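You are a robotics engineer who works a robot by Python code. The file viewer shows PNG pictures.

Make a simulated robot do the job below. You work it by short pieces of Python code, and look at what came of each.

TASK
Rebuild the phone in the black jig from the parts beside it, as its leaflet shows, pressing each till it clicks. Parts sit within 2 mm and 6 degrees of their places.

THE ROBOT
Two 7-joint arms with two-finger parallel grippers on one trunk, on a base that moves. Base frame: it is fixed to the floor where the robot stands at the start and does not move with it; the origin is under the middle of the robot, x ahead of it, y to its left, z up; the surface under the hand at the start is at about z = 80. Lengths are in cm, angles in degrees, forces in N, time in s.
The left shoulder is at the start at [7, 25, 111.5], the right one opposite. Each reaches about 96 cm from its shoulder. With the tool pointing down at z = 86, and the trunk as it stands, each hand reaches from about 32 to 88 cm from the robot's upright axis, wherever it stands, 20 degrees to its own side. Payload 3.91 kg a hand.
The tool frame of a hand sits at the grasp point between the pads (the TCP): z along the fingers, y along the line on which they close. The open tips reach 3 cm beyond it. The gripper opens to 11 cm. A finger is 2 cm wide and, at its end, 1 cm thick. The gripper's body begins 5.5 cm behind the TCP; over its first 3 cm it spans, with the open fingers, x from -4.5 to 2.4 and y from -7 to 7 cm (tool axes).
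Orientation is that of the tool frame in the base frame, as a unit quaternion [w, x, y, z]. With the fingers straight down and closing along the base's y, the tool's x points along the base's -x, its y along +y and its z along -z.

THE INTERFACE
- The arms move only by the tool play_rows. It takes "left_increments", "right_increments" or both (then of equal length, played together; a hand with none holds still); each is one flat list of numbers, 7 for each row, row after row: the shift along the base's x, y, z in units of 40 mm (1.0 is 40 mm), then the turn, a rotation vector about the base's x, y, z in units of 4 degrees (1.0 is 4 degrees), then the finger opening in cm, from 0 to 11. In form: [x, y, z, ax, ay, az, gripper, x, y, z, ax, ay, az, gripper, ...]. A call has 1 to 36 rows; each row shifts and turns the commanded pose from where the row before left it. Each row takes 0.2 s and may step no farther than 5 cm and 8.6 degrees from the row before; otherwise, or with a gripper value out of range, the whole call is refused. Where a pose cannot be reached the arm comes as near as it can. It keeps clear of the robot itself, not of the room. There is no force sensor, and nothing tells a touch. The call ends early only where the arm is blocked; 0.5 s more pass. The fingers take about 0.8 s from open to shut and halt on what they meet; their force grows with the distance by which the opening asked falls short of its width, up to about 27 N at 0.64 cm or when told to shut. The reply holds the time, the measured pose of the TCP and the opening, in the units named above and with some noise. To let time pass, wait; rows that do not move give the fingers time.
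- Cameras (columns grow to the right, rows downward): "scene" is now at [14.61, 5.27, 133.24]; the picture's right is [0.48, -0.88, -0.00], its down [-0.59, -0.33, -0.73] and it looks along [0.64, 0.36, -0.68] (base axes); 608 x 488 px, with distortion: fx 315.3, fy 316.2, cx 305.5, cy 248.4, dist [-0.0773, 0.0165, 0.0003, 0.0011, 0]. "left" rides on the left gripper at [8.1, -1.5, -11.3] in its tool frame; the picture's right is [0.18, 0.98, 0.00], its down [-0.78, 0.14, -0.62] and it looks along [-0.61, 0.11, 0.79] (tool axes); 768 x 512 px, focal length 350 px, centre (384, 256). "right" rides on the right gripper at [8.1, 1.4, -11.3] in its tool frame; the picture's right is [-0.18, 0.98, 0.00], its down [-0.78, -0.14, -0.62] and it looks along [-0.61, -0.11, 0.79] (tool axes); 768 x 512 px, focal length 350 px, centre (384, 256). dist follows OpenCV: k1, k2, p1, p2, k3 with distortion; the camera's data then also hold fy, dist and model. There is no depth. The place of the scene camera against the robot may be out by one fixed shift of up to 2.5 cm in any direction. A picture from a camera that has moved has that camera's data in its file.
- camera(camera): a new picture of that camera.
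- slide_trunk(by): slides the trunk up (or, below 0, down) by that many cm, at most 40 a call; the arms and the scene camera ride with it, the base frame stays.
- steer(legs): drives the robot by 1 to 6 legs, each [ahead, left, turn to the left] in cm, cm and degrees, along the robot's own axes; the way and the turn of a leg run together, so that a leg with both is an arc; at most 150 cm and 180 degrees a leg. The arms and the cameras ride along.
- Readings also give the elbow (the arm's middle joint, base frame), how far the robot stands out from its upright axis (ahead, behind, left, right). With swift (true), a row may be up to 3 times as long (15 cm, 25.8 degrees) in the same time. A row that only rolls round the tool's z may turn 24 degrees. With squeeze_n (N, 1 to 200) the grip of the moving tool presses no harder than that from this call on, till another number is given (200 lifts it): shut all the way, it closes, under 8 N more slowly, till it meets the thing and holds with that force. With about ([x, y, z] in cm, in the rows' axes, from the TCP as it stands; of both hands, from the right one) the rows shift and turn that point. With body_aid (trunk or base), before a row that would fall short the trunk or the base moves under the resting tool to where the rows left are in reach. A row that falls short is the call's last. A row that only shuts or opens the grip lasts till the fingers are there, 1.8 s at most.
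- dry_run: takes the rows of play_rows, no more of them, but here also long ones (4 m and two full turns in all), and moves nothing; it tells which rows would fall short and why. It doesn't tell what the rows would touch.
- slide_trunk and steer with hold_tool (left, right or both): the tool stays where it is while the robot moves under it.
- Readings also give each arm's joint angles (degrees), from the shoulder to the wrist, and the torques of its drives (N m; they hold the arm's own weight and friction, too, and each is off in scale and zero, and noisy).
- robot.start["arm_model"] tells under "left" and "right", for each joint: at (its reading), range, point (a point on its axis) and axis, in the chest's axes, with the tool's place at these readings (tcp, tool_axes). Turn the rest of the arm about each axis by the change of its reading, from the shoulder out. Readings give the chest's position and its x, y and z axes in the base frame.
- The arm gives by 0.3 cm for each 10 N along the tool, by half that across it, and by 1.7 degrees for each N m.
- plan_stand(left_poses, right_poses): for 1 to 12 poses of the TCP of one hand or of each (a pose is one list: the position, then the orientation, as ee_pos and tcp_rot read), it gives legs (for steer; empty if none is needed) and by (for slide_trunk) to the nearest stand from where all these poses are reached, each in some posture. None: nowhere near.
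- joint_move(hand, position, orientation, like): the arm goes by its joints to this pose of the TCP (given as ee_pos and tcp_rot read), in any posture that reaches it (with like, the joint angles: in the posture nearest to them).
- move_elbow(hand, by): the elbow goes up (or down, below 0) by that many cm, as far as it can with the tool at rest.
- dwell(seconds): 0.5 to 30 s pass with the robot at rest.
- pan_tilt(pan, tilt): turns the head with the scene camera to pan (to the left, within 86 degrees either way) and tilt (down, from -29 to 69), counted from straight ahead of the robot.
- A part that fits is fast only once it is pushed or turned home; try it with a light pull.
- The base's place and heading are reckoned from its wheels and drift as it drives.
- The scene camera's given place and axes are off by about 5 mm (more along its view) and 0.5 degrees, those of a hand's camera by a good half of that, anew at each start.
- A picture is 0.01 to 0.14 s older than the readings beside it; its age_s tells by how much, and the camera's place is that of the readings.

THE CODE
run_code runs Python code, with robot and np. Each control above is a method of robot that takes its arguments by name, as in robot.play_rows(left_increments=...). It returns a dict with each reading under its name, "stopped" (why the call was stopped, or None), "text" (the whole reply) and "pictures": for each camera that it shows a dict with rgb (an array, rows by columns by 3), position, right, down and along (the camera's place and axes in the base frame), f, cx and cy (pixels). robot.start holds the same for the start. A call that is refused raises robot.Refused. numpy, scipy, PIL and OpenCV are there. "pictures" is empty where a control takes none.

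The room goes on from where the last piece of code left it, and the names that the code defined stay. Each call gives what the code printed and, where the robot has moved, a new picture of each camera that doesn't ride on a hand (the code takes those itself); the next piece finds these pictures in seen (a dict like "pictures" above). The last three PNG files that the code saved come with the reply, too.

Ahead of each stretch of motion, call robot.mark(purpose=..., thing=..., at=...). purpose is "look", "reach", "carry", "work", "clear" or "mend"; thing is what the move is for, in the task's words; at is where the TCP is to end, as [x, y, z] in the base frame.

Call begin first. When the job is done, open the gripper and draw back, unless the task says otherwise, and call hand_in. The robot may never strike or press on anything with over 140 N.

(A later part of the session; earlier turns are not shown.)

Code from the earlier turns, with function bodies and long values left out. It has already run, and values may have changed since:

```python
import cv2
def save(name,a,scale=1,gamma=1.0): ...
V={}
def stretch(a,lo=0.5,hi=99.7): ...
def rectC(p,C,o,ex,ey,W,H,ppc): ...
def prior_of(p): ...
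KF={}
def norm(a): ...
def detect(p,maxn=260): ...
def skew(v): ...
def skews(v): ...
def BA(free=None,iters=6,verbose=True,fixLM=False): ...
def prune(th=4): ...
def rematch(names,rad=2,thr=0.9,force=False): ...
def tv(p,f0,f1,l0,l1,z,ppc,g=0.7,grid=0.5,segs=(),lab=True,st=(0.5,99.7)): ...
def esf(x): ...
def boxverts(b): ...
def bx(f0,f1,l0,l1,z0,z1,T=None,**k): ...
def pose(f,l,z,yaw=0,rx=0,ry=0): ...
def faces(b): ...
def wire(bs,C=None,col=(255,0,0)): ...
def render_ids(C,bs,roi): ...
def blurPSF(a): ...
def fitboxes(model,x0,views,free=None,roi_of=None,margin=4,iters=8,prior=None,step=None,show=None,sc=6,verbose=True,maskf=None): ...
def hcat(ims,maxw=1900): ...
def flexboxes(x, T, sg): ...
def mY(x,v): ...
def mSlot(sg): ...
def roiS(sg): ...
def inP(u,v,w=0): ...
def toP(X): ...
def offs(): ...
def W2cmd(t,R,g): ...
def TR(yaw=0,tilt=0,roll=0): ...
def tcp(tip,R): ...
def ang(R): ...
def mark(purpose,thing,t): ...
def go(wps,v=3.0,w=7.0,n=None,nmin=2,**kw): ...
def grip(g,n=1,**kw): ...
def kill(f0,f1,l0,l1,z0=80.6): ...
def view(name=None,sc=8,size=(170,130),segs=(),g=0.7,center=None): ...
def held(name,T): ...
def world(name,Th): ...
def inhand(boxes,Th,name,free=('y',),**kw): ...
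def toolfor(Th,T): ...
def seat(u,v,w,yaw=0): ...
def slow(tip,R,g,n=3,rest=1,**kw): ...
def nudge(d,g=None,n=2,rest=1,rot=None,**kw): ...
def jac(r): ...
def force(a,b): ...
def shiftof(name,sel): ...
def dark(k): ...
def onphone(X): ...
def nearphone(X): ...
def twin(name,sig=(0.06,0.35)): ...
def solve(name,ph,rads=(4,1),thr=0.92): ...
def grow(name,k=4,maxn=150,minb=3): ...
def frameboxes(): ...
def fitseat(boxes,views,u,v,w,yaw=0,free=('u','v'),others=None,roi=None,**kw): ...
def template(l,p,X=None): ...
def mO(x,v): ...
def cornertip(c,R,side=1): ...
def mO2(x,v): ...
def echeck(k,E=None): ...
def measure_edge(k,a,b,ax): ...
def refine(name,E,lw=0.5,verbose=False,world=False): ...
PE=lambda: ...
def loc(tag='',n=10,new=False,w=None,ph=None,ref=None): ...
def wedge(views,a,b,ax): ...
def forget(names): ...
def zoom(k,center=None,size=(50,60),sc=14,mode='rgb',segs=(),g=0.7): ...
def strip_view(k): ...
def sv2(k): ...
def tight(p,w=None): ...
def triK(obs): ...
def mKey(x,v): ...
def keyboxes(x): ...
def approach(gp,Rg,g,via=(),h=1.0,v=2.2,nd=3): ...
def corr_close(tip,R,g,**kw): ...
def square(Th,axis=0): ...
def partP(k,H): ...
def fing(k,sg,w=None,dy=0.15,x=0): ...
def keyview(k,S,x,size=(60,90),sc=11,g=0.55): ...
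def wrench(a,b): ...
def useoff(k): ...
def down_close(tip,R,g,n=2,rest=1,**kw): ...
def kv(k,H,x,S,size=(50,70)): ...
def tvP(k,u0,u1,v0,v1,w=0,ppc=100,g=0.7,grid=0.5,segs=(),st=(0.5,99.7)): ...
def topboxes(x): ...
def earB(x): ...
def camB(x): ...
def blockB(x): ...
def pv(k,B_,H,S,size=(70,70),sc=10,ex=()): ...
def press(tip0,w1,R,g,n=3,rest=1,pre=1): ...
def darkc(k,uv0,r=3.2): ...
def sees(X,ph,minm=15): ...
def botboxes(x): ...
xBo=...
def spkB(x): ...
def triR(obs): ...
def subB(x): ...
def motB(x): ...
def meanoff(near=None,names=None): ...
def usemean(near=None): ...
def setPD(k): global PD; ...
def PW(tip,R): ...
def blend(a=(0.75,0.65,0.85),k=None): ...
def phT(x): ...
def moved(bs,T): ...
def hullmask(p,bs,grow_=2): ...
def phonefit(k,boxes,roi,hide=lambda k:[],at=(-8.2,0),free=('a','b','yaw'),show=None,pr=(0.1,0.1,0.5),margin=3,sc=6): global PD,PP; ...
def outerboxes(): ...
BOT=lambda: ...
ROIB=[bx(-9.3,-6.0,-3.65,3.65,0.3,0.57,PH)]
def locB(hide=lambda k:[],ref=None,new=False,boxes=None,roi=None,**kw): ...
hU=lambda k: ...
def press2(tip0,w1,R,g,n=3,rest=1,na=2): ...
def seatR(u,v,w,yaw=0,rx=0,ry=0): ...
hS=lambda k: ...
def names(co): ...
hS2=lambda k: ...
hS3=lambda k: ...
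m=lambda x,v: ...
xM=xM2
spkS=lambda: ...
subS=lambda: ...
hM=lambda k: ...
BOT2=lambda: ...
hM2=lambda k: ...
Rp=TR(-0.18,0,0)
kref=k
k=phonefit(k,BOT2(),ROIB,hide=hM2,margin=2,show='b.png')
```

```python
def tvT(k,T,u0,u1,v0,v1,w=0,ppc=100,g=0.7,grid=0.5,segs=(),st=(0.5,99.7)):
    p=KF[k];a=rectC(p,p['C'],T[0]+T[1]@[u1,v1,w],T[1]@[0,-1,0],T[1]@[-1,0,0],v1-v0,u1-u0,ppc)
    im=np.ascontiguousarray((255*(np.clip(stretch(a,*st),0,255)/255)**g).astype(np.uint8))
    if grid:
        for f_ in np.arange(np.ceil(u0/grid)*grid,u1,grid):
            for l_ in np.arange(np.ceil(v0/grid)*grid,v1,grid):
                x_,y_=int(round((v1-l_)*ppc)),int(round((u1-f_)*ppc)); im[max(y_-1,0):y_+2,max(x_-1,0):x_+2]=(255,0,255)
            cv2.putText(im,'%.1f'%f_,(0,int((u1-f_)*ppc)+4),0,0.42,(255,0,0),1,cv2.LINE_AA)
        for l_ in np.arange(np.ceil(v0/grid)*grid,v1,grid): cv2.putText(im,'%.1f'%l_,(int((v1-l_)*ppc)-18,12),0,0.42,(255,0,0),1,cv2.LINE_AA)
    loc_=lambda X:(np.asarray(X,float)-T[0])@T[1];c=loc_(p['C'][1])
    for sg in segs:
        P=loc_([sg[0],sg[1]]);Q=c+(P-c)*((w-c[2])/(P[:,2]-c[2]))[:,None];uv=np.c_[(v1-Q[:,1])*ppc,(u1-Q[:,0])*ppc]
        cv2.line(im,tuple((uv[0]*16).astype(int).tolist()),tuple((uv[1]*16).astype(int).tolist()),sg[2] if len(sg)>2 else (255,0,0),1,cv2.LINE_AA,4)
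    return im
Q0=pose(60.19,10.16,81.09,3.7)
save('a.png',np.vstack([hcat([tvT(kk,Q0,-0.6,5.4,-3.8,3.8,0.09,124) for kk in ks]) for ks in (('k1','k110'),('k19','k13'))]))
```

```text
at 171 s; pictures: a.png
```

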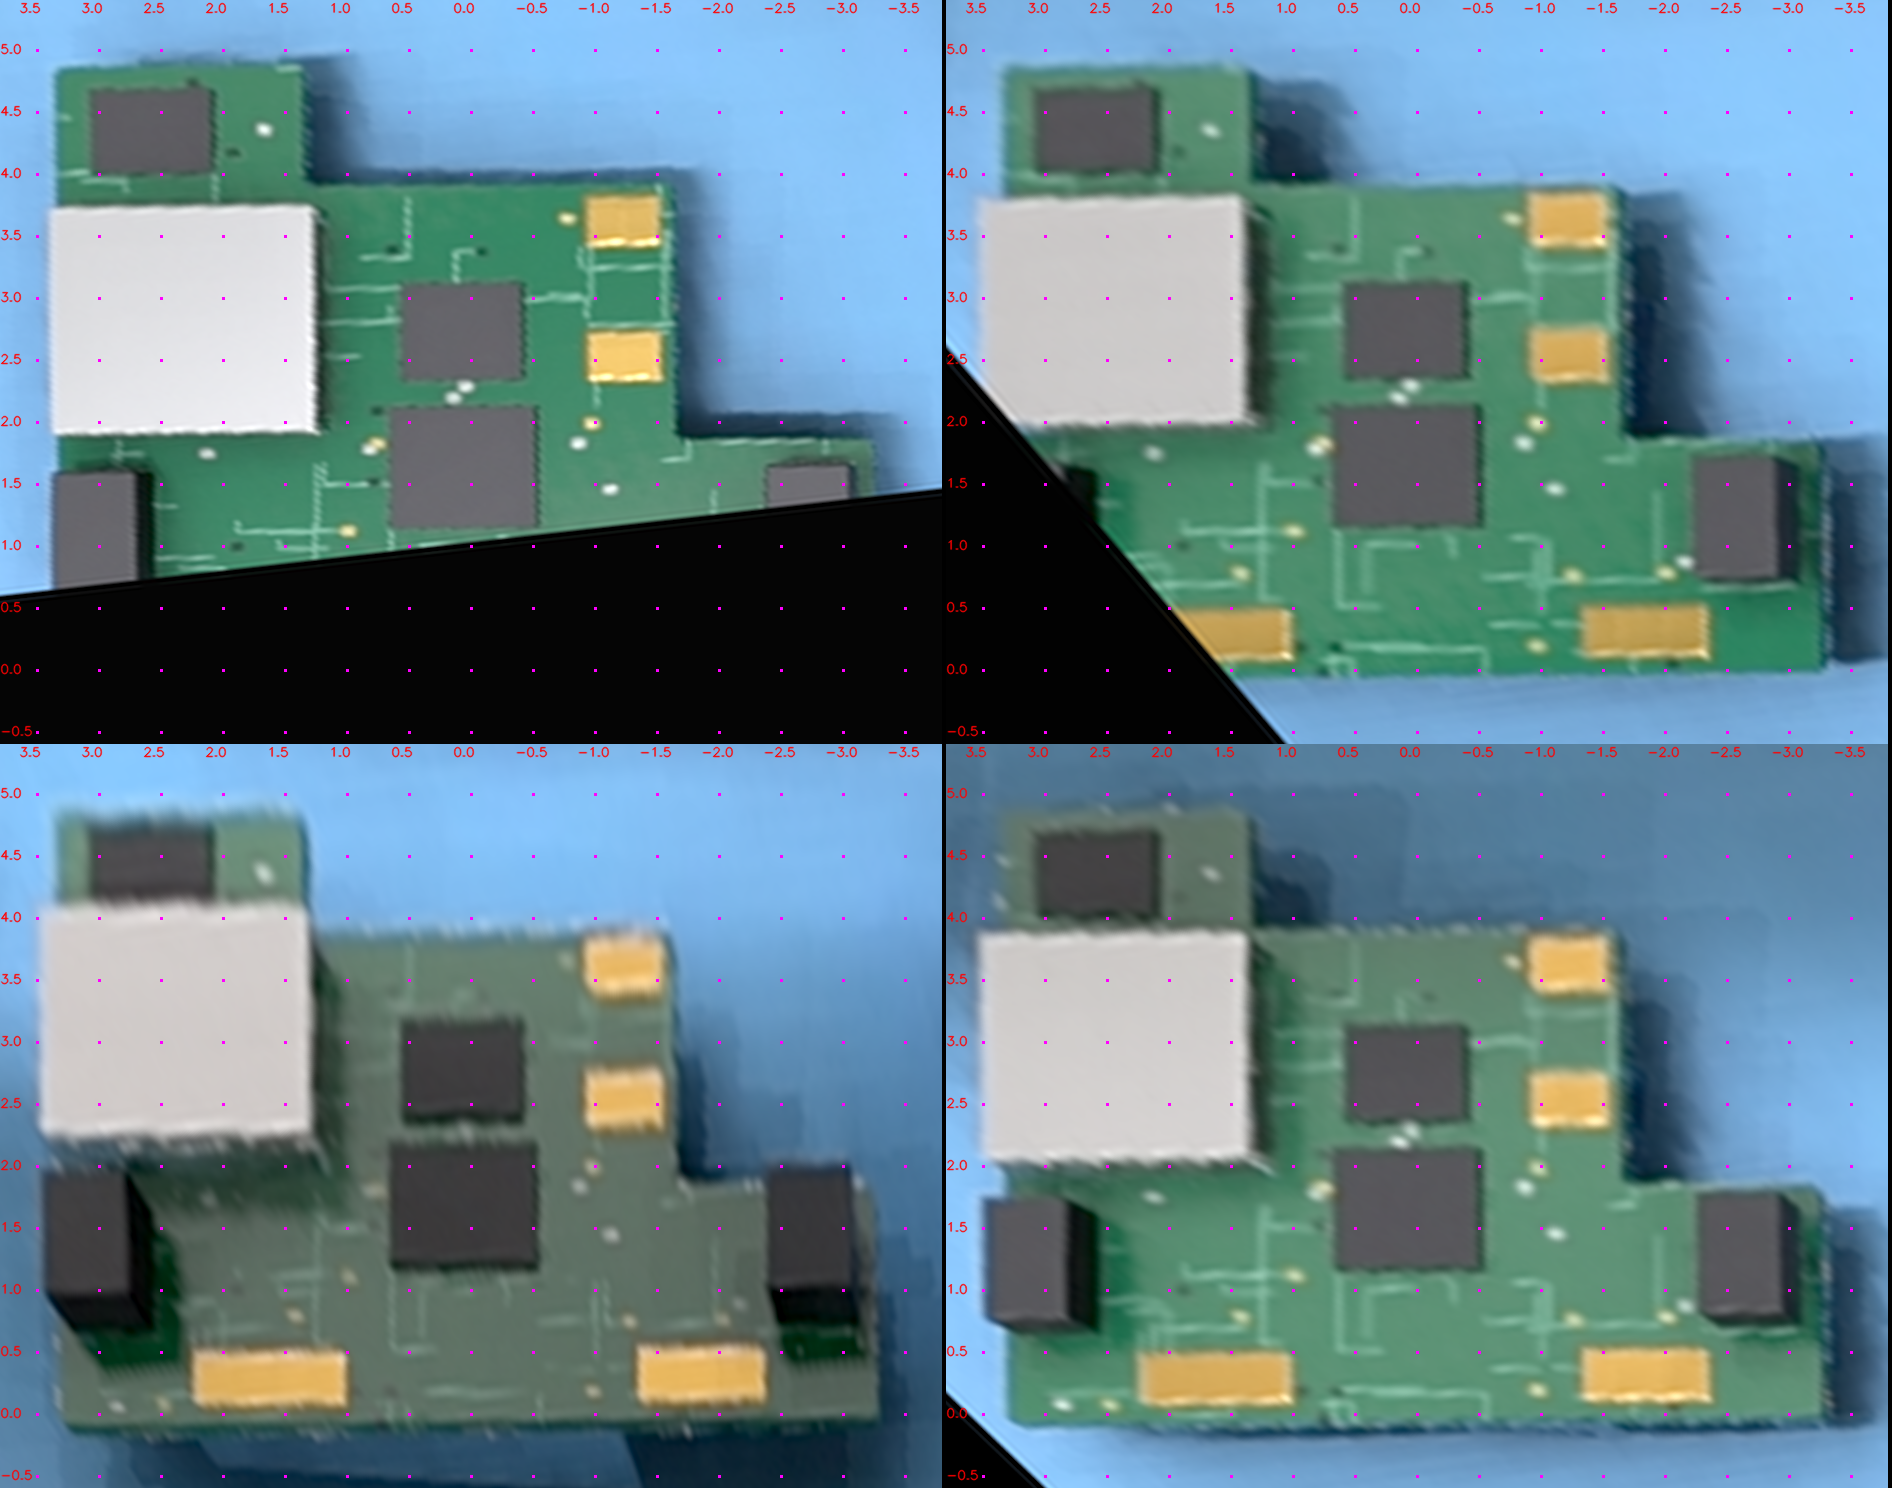

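```python
def mainB(x):
    def f(T):
        H=x['H'];W=x['W']/2
        return [bx(0,x['L1'],-W,W,0,H,T,g=0),bx(x['L1'],x['L2'],x['v2'],W,0,H,T,g=0),bx(x['L2'],x['L3'],x['v3'],W,0,H,T,g=0),
         bx(x['g0'],x['g1'],x['gv0'],x['gv1'],H+x['gh']-0.03,H+x['gh'],T,g=1),
         bx(x['k0'],x['k1'],x['kv0'],x['kv1'],H,H+x['kh'],T,g=2),bx(x['k0']+x['jd'],x['k1']+x['jd'],x['jv0'],x['jv1'],H,H+x['kh'],T,g=3),
         bx(x['a0'],x['a1'],x['av0'],x['av1'],H,H+x['ah'],T,g=4),bx(x['b0'],x['b1'],x['bv0'],x['bv1'],H,H+x['ah'],T,g=5),bx(x['c0'],x['c1'],x['cv0'],x['cv1'],H,H+x['ah'],T,g=6),
         bx(x['d0'],x['d1'],x['dv0'],x['dv1'],H,H+x['dh'],T,g=7),bx(x['e0'],x['e1'],x['ev0'],x['ev1'],H,H+x['dh'],T,g=8),bx(x['m0'],x['m1'],x['mv0'],x['mv1'],H,H+x['dh'],T,g=9),bx(x['n0'],x['n1'],x['mv0'],x['mv1'],H,H+x['dh'],T,g=10)]
    return f
x0=dict(f=60.17,l=10.19,z=81.09,yaw=3.7,H=0.085,W=6.58,L1=1.88,L2=3.92,L3=4.89,v2=-1.67,v3=1.33,g0=1.85,g1=3.68,gv0=1.08,gv1=3.22,gh=0.22,k0=0.66,k1=1.6,kv0=2.53,kv1=3.2,kh=0.25,jd=0.04,jv0=-3.12,jv1=-2.45,
 a0=1.17,a1=2.13,av0=-0.57,av1=0.62,ah=0.04,b0=2.35,b1=3.13,bv0=-0.46,bv1=0.54,c0=4.02,c1=4.7,cv0=2.03,cv1=3.03,d0=0.09,d1=0.5,dv0=0.98,dv1=2.2,dh=0.03,e0=0.12,e1=0.53,ev0=-2.4,ev1=-1.38,m0=2.34,m1=2.75,mv0=-1.58,mv1=-0.96,n0=3.42,n1=3.84)
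m=lambda x,v:mainB(x)(pose(x['f'],x['l'],x['z'],x['yaw']))
xQ=fitboxes(m,x0,['k1','k110','k19','k13','k14'],free=[a for a in x0 if a!='z'],iters=6,margin=2,maskf=tight)
Q0=pose(xQ['f'],xQ['l'],xQ['z'],xQ['yaw'])
save('a.png',np.vstack([hcat([tvT(kk,Q0,-0.6,5.4,-3.8,3.8,0.09,124,grid=0,segs=wire(mainB(xQ)(Q0),KF[kk]['C'])) for kk in ks]) for ks in (('k1','k110'),('k19','k13'))]))
```

```text
rms {'k1': 9.3, 'k110': 10.7, 'k19': 8.6, 'k13': 10.7, 'k14': 8.3} f=60.162(0.001) l=10.197(0.002) yaw=4.131(0.017) H=0.071(0.001) W=6.540(0.003) L1=1.830(0.002) L2=3.919(0.002) L3=4.901(0.002) v2=-1.712(0.002) v3=1.262(0.003) g0=1.942(0.002) g1=3.738(0.001) gv0=1.077(0.002) gv1=3.183(0.002) gh=0.266(0.002) k0=0.666(0.003) k1=1.649(0.003) kv0=2.488(0.002) kv1=3.151(0.002) kh=0.298(0.002) jd=0.010(0.003) jv0=-3.174(0.002) jv1=-2.500(0.003) a0=1.178(0.003) a1=2.151(0.003) av0=-0.580(0.003) av1=0.584(0.004) ah=0.071(0.003) b0=2.369(0.004) b1=3.134(0.004) bv0=-0.478(0.004) bv1=0.483(0.004) c0=4.045(0.005) c1=4.709(0.004) cv0=2.013(0.005) cv1=2.958(0.005) d0=0.089(0.004) d1=0.513(0.002) dv0=0.963(0.007) dv1=2.179(0.003) dh=0.049(0.002) e0=0.094(0.003) e1=0.517(0.002) ev0=-2.406(0.006) ev1=-1.394(0.002) m0=2.333(0.003) m1=2.750(0.002) mv0=-1.598(0.004) mv1=-0.996(0.002) n0=3.409(0.004) n1=3.835(0.002)
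at 171 s; pictures: a.png
```

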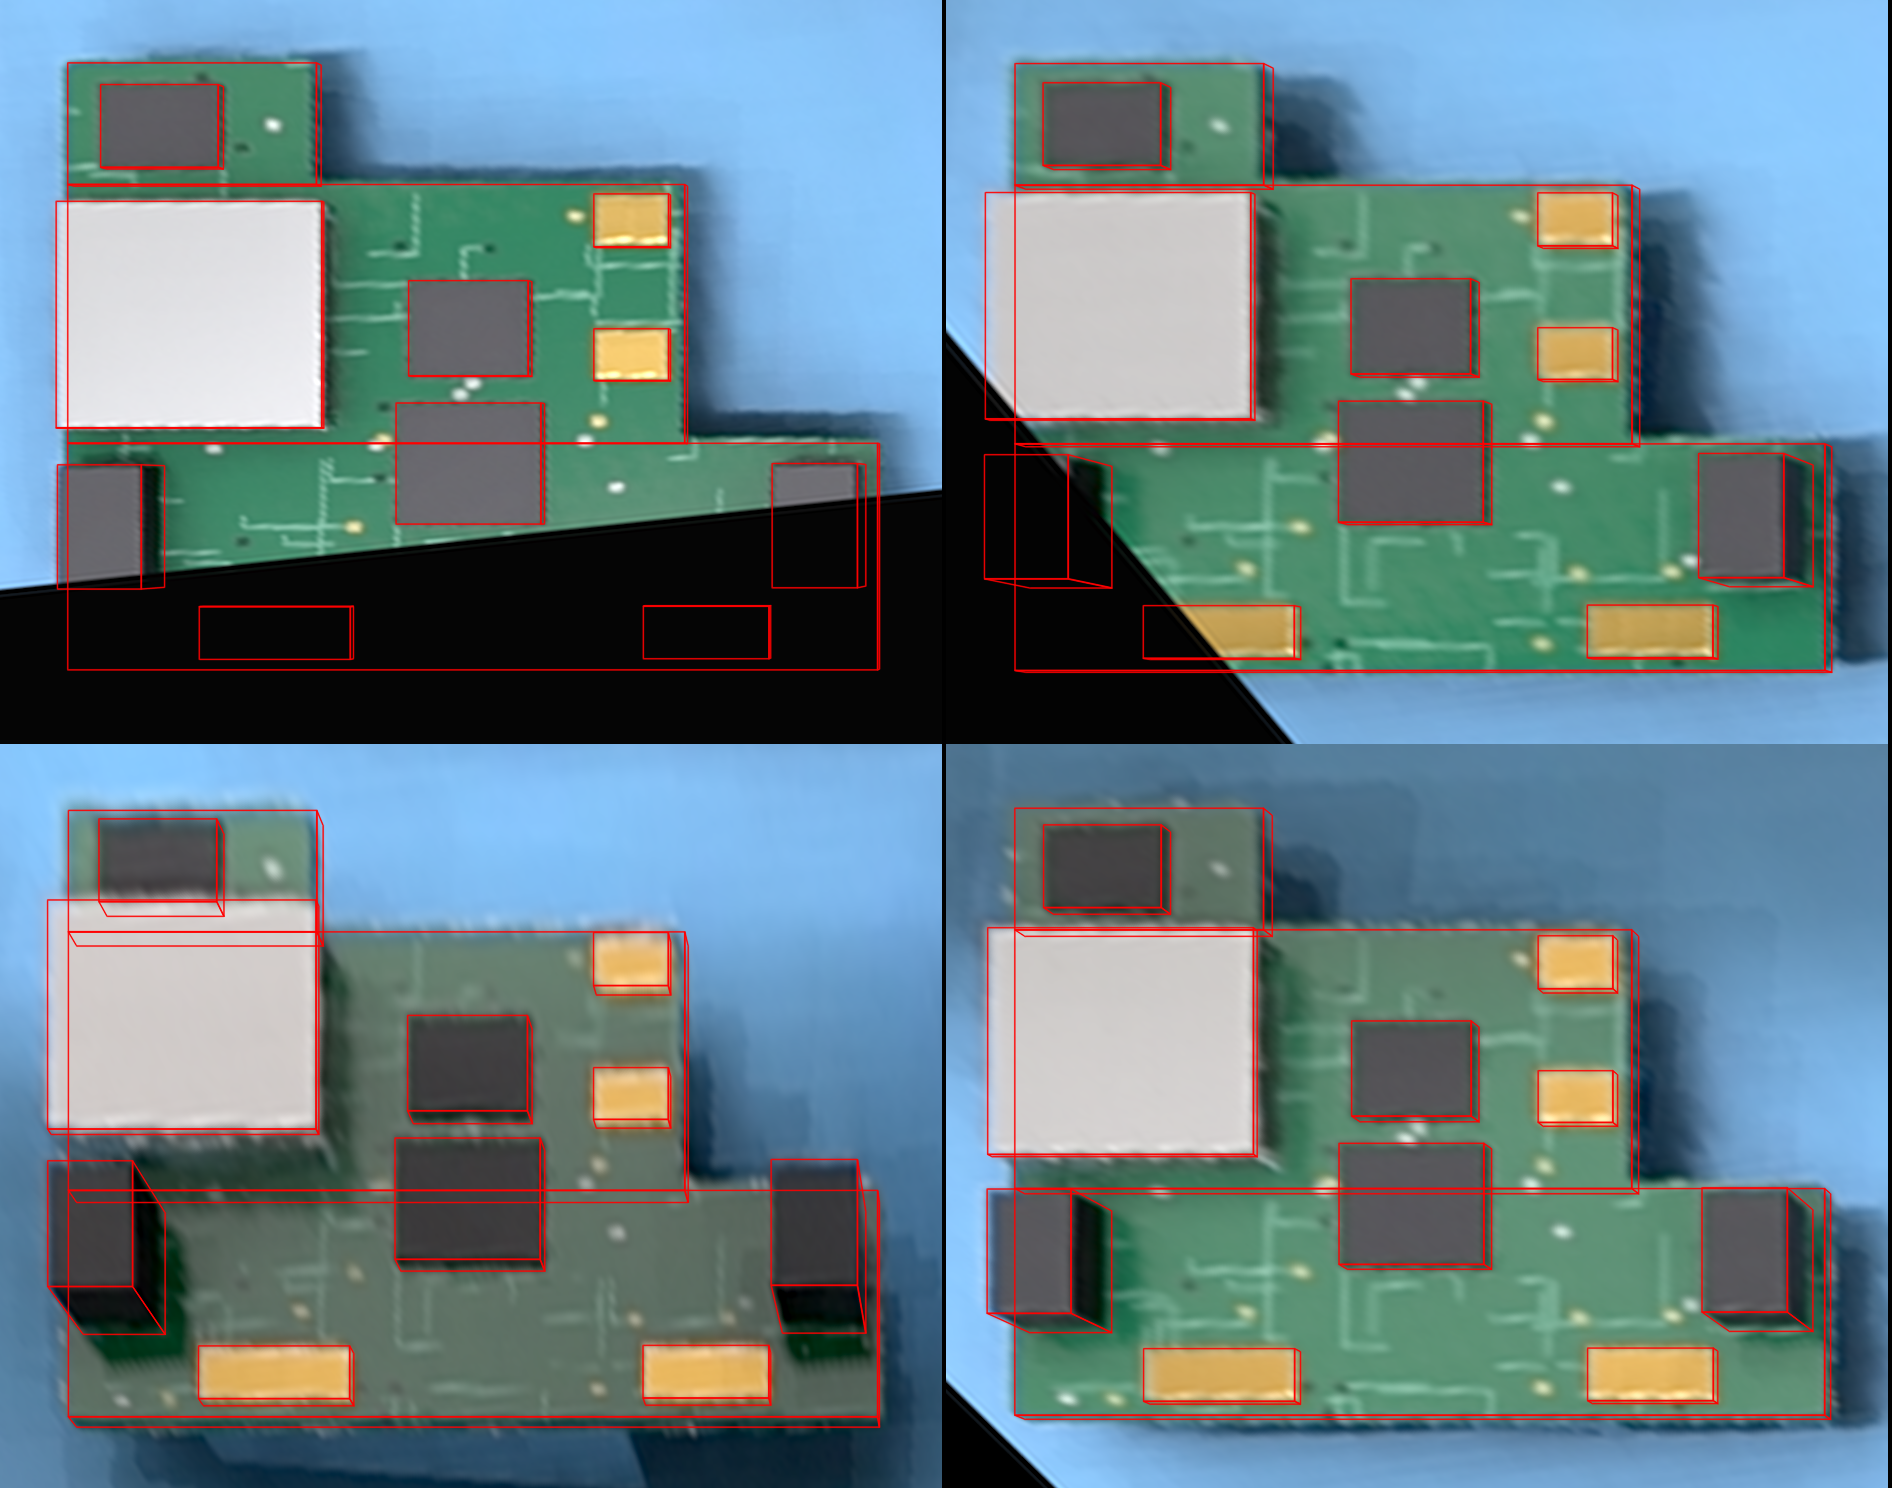

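```python
useoff('k118p')
mark('clear','vibration motor',tcp(inP(-8.0,5.2,2.0),Rp))
go([(inP(-8.0,4.42,1.0),Rp,2.4),(inP(-8.0,4.9,2.0),TR(0.5),6.9)],n=4)
k=locB(hM2,boxes=BOT2(),new=True)
e=fitseat(motB(xM),[k],-8.167,2.985,0.0,0,free=('u','v'),others=botboxes(xBo)+subS(),show='b.png',sc=12,maskf=tight,margin=3)
```

```text
k120 t 171.9 n 278 chi 1.06 tip [ 63.445 -10.984  83.964] ypr [ 0.67  0.27 -0.07] true-cmd [ 0.224 -0.461  0.12 ] vs prior [ 0.13 -0.12 -0.07] w 6.96 F 
   new landmarks 91 ['k117', 'k109', 'k108', 'k110'] 2856
rms {'k120': 7.3} a=0.009(0.001) b=-0.001(0.001) yaw=0.287(0.017)
   phonefit {'du': -0.011, 'dv': 0.0, 'yaw': 0.287} tip in P [-8.035  4.858  2.046] [ 0.38  0.27 -0.07]
rms {'k120p': 9.0} u=-8.142(0.004) v=2.977(0.003)
at 172 s; pictures: scene, b.png
```

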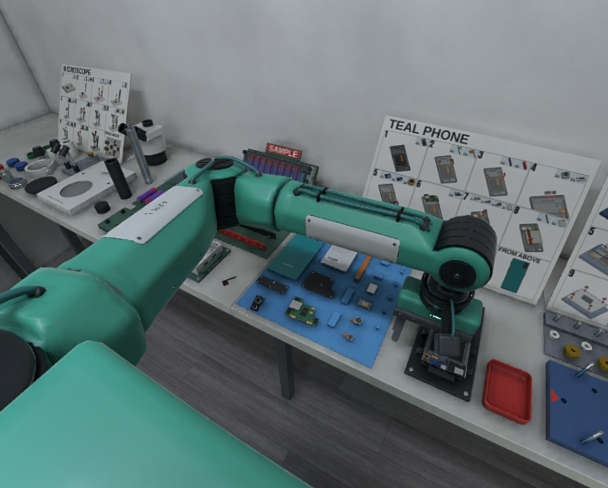

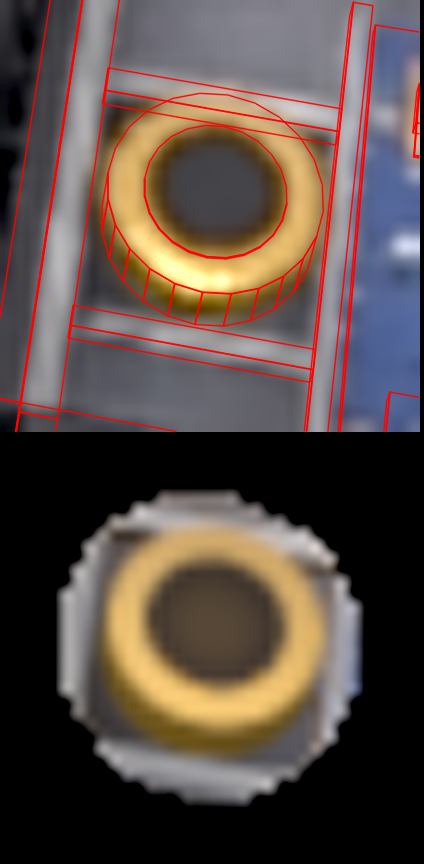

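```python
Rq=TR(xQ['yaw']);gQ=Q0[0]+Q0[1]@[0.83,-0.01,0.24]
usemean(gQ);mark('reach','main board',tcp(gQ,Rq))
go([(gQ+[0.3,-4,2.4],TR(3.5),7.0),(gQ+[0,-0.3,1.3],Rq,7.0),(gQ+[0,0,0.5],Rq,7.0)],v=2.6)
k=loc(new=True)
xQ2=fitboxes(m,xQ,[k,'k1','k110','k19','k13'],free=[a for a in x0 if a!='z'],iters=4,margin=2,maskf=tight)
Q1=pose(xQ2['f'],xQ2['l'],xQ2['z'],xQ2['yaw'])
save('a.png',KF[k]['rgb'][::-1,::-1],2,0.8)
save('b.png',tvT(k,Q1,-0.6,5.4,-3.8,3.8,0.09,150,grid=0,segs=wire(mainB(xQ2)(Q1),KF[k]['C'])))
```

```text
k121 t 175.2 n 28 chi 0.98 tip [60.897  9.986 81.855] ypr [4.01 0.23 0.03] true-cmd [ 0.102 -0.743  0.205] vs prior [ 0.09 -0.22 -0.04] w 6.96 F 
   new landmarks 27 ['k112', 'k83', 'k120', 'k20'] 2883
rms {'k121': 9.1, 'k1': 9.2, 'k110': 10.4, 'k19': 8.5, 'k13': 10.4} f=60.160(0.001) l=10.203(0.002) yaw=4.261(0.018) H=0.070(0.001) W=6.509(0.003) L1=1.811(0.002) L2=3.923(0.002) L3=4.912(0.003) v2=-1.728(0.002) v3=1.236(0.003) g0=1.950(0.002) g1=3.744(0.002) gv0=1.066(0.002) gv1=3.167(0.002) gh=0.270(0.002) k0=0.671(0.003) k1=1.663(0.003) kv0=2.474(0.002) kv1=3.139(0.003) kh=0.306(0.002) jd=-0.010(0.003) jv0=-3.192(0.002) jv1=-2.510(0.003) a0=1.178(0.003) a1=2.153(0.003) av0=-0.590(0.003) av1=0.573(0.004) ah=0.073(0.003) b0=2.368(0.005) b1=3.137(0.004) bv0=-0.491(0.004) bv1=0.470(0.004) c0=4.051(0.006) c1=4.717(0.004) cv0=1.994(0.005) cv1=2.940(0.005) d0=0.093(0.004) d1=0.520(0.002) dv0=0.952(0.007) dv1=2.170(0.003) dh=0.050(0.002) e0=0.090(0.004) e1=0.517(0.002) ev0=-2.406(0.004) ev1=-1.402(0.003) m0=2.331(0.003) m1=2.750(0.002) mv0=-1.614(0.003) mv1=-1.010(0.002) n0=3.409(0.004) n1=3.835(0.002)
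at 175 s; pictures: scene, a.png, b.png
```

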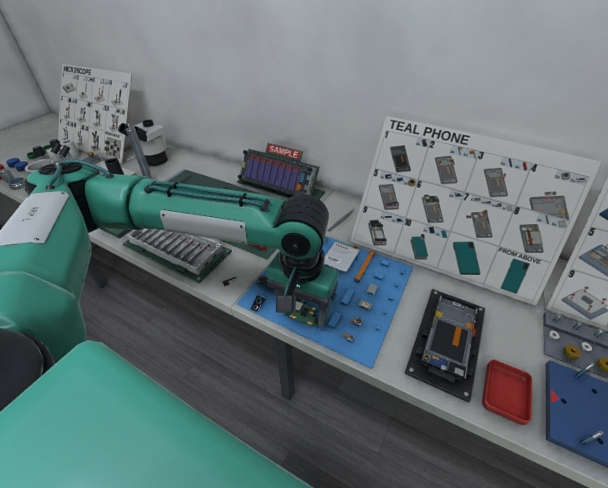

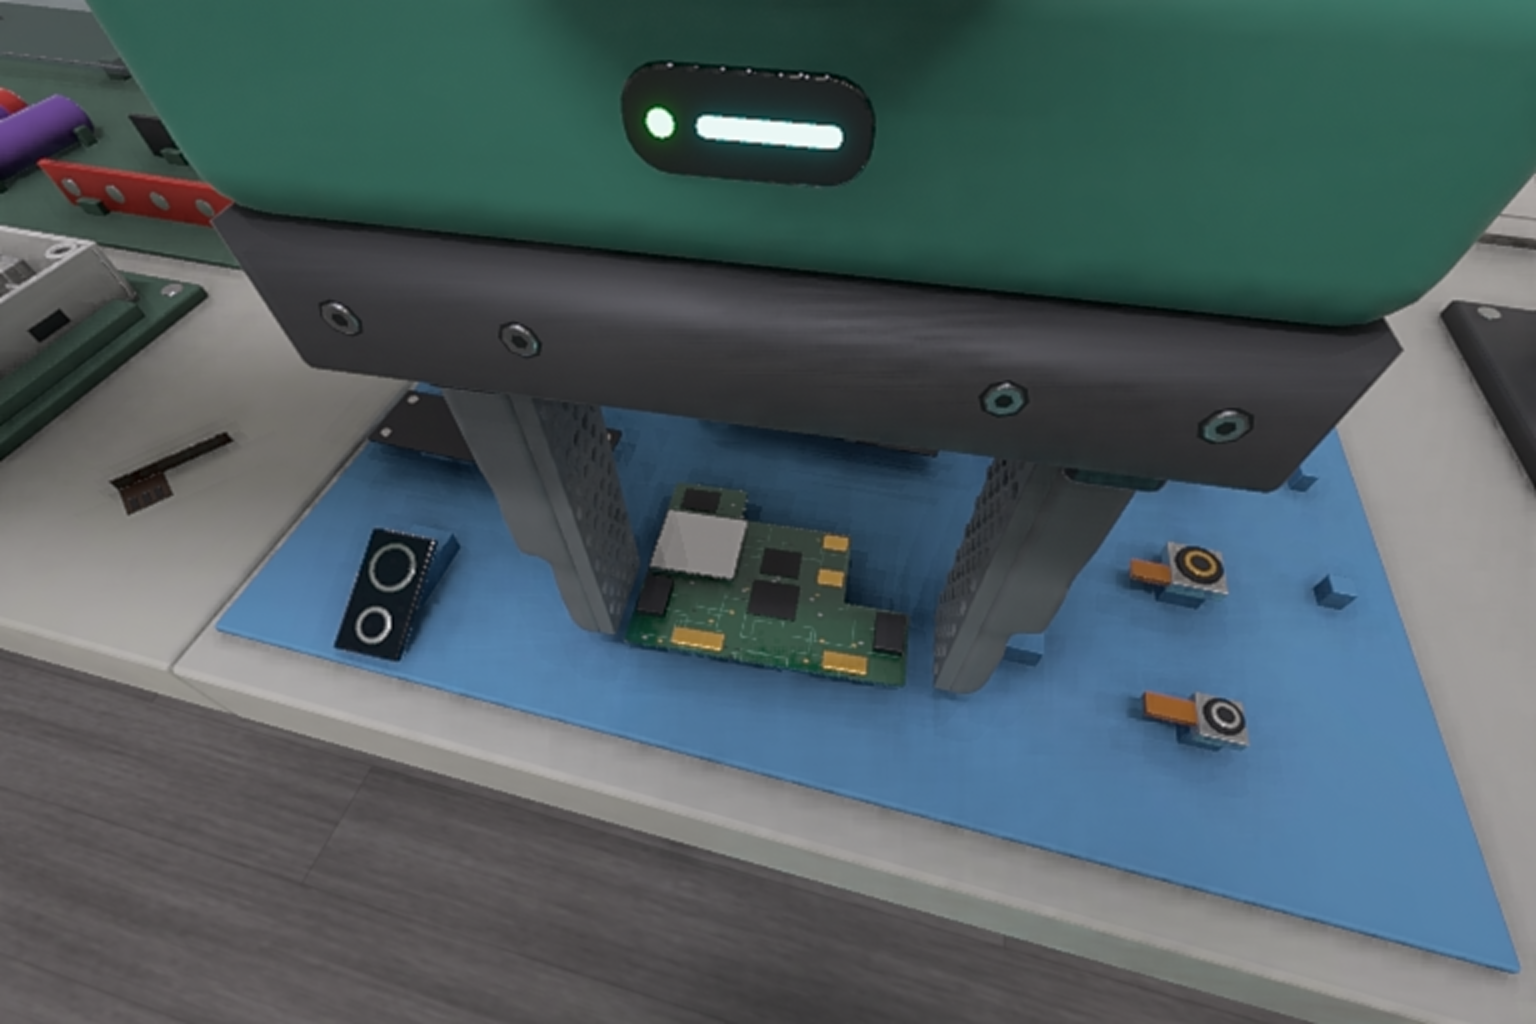

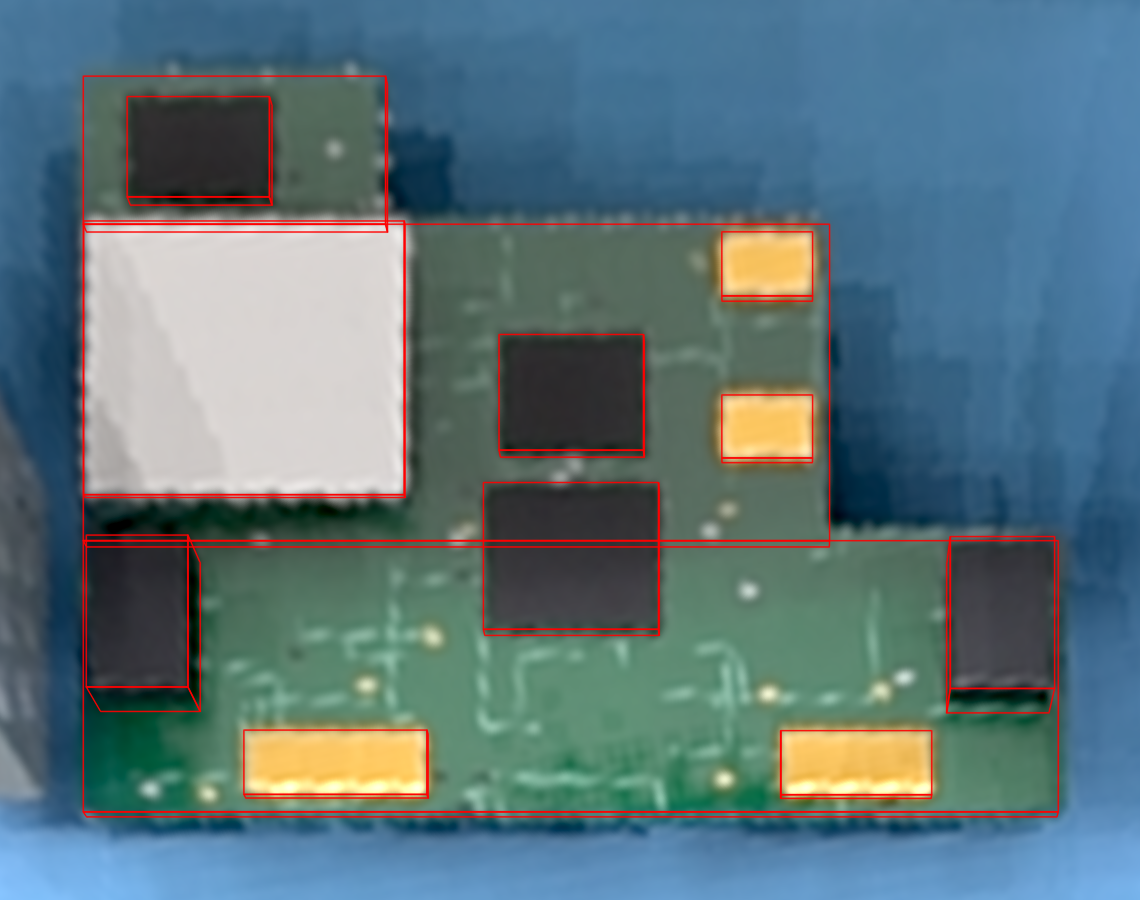

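```python
import inspect
save('a.png',KF['k121']['rgb'][::-1,::-1],2,0.8)
print(V.keys())
for k in 'ABC': print(k,type(V[k]), V[k].keys() if isinstance(V[k],dict) else V[k].shape)
```

```text
dict_keys(['A', 'B', 'C', 'J1', 'J2', 'M1', 'M2', 'L0', 'L1', 'k1', 'k2', 'k3', 'k4', 'k5', 'k6', 'k7', 'k8', 'k9', 'k10', 'k11', 'k12', 'k13', 'k14', 'k15', 'k16', 'k17', 'k18', 'k19', 'k20', 'k21', 'k22', 'k23', 'k24', 'k25', 'k26', 'k27', 'k28', 'k29', 'k30', 'k31', 'k32', 'k33', 'k34', 'k35', 'k36', 'k37', 'k38', 'k39', 'k40', 'k41', 'k42', 'k43', 'k44', 'k45', 'k46', 'k47', 'k48', 'k49', 'k50', 'k51', 'k52', 'k53', 'k54', 'k55', 'k56', 'k57', 'k58', 'k59', 'k60', 'k61', 'k62', 'k63', 'k64', 'k65', 'k66', 'k67', 'k68', 'k69', 'k70', 'k71', 'k72', 'k73', 'k74', 'k75', 'k76', 'k77', 'k78', 'k79', 'k80', 'k81', 'k82', 'k83', 'k84', 'k85', 'k86', 'k87', 'k88', 'k89', 'k90', 'k91', 'k92', 'k93', 'k94', 'k95', 'k96', 'k97', 'k98', 'k99', 'k100', 'k101', 'k102', 'k103', 'k104', 'k105', 'k106', 'k107', 'k108', 'k109', 'k110', 'k111', 'k112', 'k113', 'k114', 'k115', 'k116', 'k117', 'k118', 'k119', 'k120', 'k121'])
A <class 'dict'> dict_keys(['position', 'right', 'down', 'along', 'f', 'cx', 'cy', 'age_s', 'rgb', 'r', 'cam', 'cmd', 'read', 'spl', 'prior', 'C', 'dt', 'sig', 'w', 'name', 'g', 'idx'])
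B <class 'dict'> dict_keys(['position', 'right', 'down', 'along', 'f', 'cx', 'cy', 'age_s', 'rgb', 'r', 'cam', 'cmd', 'read', 'spl', 'prior', 'C', 'dt', 'sig', 'w', 'name', 'g', 'idx'])
C <class 'dict'> dict_keys(['position', 'right', 'down', 'along', 'f', 'cx', 'cy', 'age_s', 'rgb', 'r', 'cam', 'cmd', 'read', 'spl', 'prior', 'C', 'dt', 'sig', 'w', 'name', 'g', 'idx'])
at 175 s; pictures: a.png
```

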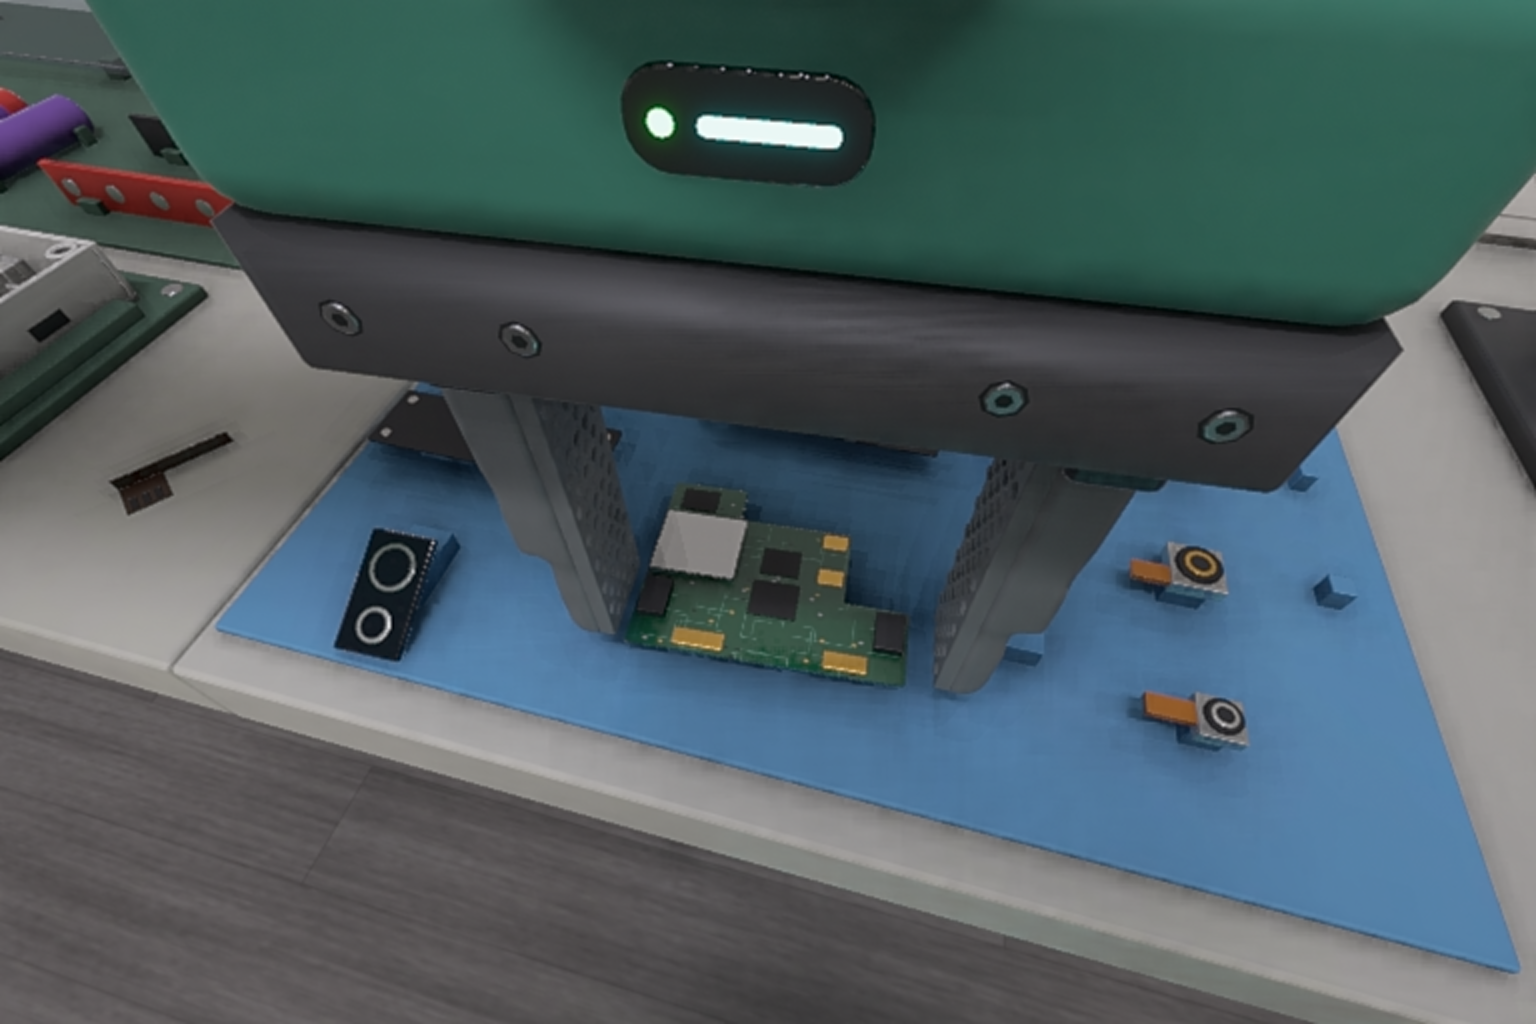

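```python
for i,k in enumerate('ABC'):
    save('l%d.png'%i,V[k]['rgb'][::-1,::-1],2,0.9)
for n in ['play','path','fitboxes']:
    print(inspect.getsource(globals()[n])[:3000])
```

```text
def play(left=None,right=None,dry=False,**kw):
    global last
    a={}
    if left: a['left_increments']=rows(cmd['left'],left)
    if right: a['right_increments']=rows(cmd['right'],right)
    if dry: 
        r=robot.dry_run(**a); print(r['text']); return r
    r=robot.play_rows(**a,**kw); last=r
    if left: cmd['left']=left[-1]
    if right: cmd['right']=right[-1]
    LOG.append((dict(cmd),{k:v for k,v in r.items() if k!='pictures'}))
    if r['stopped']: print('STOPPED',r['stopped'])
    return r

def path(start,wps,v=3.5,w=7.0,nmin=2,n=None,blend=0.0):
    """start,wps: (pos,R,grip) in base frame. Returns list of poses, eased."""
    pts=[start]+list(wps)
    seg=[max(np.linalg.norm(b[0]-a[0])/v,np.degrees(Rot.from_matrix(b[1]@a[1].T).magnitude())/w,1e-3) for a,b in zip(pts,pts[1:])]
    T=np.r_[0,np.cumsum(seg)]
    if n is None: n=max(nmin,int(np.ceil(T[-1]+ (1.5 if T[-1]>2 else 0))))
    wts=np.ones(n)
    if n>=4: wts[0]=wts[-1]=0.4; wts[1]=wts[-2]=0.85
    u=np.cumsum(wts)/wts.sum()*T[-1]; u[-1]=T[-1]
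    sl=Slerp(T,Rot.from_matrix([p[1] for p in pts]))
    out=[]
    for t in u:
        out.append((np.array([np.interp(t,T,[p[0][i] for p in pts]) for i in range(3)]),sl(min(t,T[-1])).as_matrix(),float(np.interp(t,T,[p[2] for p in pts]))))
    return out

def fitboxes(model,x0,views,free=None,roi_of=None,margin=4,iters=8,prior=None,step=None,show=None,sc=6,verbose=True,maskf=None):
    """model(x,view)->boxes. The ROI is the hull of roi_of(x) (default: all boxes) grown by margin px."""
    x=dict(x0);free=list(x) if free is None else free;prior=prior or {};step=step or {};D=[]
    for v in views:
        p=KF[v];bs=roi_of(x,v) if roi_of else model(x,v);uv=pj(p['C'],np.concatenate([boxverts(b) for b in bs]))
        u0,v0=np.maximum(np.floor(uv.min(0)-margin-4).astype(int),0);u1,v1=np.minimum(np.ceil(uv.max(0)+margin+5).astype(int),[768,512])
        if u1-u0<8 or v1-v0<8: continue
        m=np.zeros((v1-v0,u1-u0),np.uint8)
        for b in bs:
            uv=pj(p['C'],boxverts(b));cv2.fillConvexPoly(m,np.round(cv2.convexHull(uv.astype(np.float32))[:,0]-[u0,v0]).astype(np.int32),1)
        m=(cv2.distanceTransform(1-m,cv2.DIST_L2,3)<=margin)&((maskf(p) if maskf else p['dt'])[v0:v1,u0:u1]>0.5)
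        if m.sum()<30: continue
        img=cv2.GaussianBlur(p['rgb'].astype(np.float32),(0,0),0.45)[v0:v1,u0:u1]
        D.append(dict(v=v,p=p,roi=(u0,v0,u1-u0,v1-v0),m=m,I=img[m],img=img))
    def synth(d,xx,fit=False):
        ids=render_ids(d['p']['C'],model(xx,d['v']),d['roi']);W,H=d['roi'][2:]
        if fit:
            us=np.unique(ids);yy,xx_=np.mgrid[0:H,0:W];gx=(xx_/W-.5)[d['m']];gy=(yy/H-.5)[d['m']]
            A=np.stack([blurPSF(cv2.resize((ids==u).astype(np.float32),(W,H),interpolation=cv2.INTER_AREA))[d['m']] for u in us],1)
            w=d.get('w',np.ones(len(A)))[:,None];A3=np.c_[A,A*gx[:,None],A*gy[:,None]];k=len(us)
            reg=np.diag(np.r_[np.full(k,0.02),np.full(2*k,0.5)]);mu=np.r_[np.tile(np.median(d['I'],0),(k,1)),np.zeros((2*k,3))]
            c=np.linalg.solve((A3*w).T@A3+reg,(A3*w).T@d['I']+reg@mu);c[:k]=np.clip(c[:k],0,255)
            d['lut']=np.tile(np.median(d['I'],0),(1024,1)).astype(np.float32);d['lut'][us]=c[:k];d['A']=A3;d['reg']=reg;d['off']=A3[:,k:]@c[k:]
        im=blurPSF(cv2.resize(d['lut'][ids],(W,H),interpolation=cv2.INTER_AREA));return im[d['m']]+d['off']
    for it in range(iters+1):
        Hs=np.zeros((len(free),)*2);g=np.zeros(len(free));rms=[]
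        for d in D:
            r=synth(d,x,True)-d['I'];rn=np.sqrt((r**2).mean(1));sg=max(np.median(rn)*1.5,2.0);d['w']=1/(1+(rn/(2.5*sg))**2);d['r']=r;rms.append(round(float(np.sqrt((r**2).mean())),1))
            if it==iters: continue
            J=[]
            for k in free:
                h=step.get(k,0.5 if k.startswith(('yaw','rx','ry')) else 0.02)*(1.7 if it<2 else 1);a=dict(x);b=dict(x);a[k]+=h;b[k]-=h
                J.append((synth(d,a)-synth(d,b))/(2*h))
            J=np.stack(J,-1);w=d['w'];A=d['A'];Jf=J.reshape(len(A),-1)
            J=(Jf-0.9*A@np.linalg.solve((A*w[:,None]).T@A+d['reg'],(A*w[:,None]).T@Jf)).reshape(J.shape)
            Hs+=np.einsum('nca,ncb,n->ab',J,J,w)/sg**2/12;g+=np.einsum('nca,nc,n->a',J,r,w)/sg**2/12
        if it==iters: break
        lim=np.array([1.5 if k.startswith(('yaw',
at 175 s; pictures: l0.png, l1.png, l2.png
```

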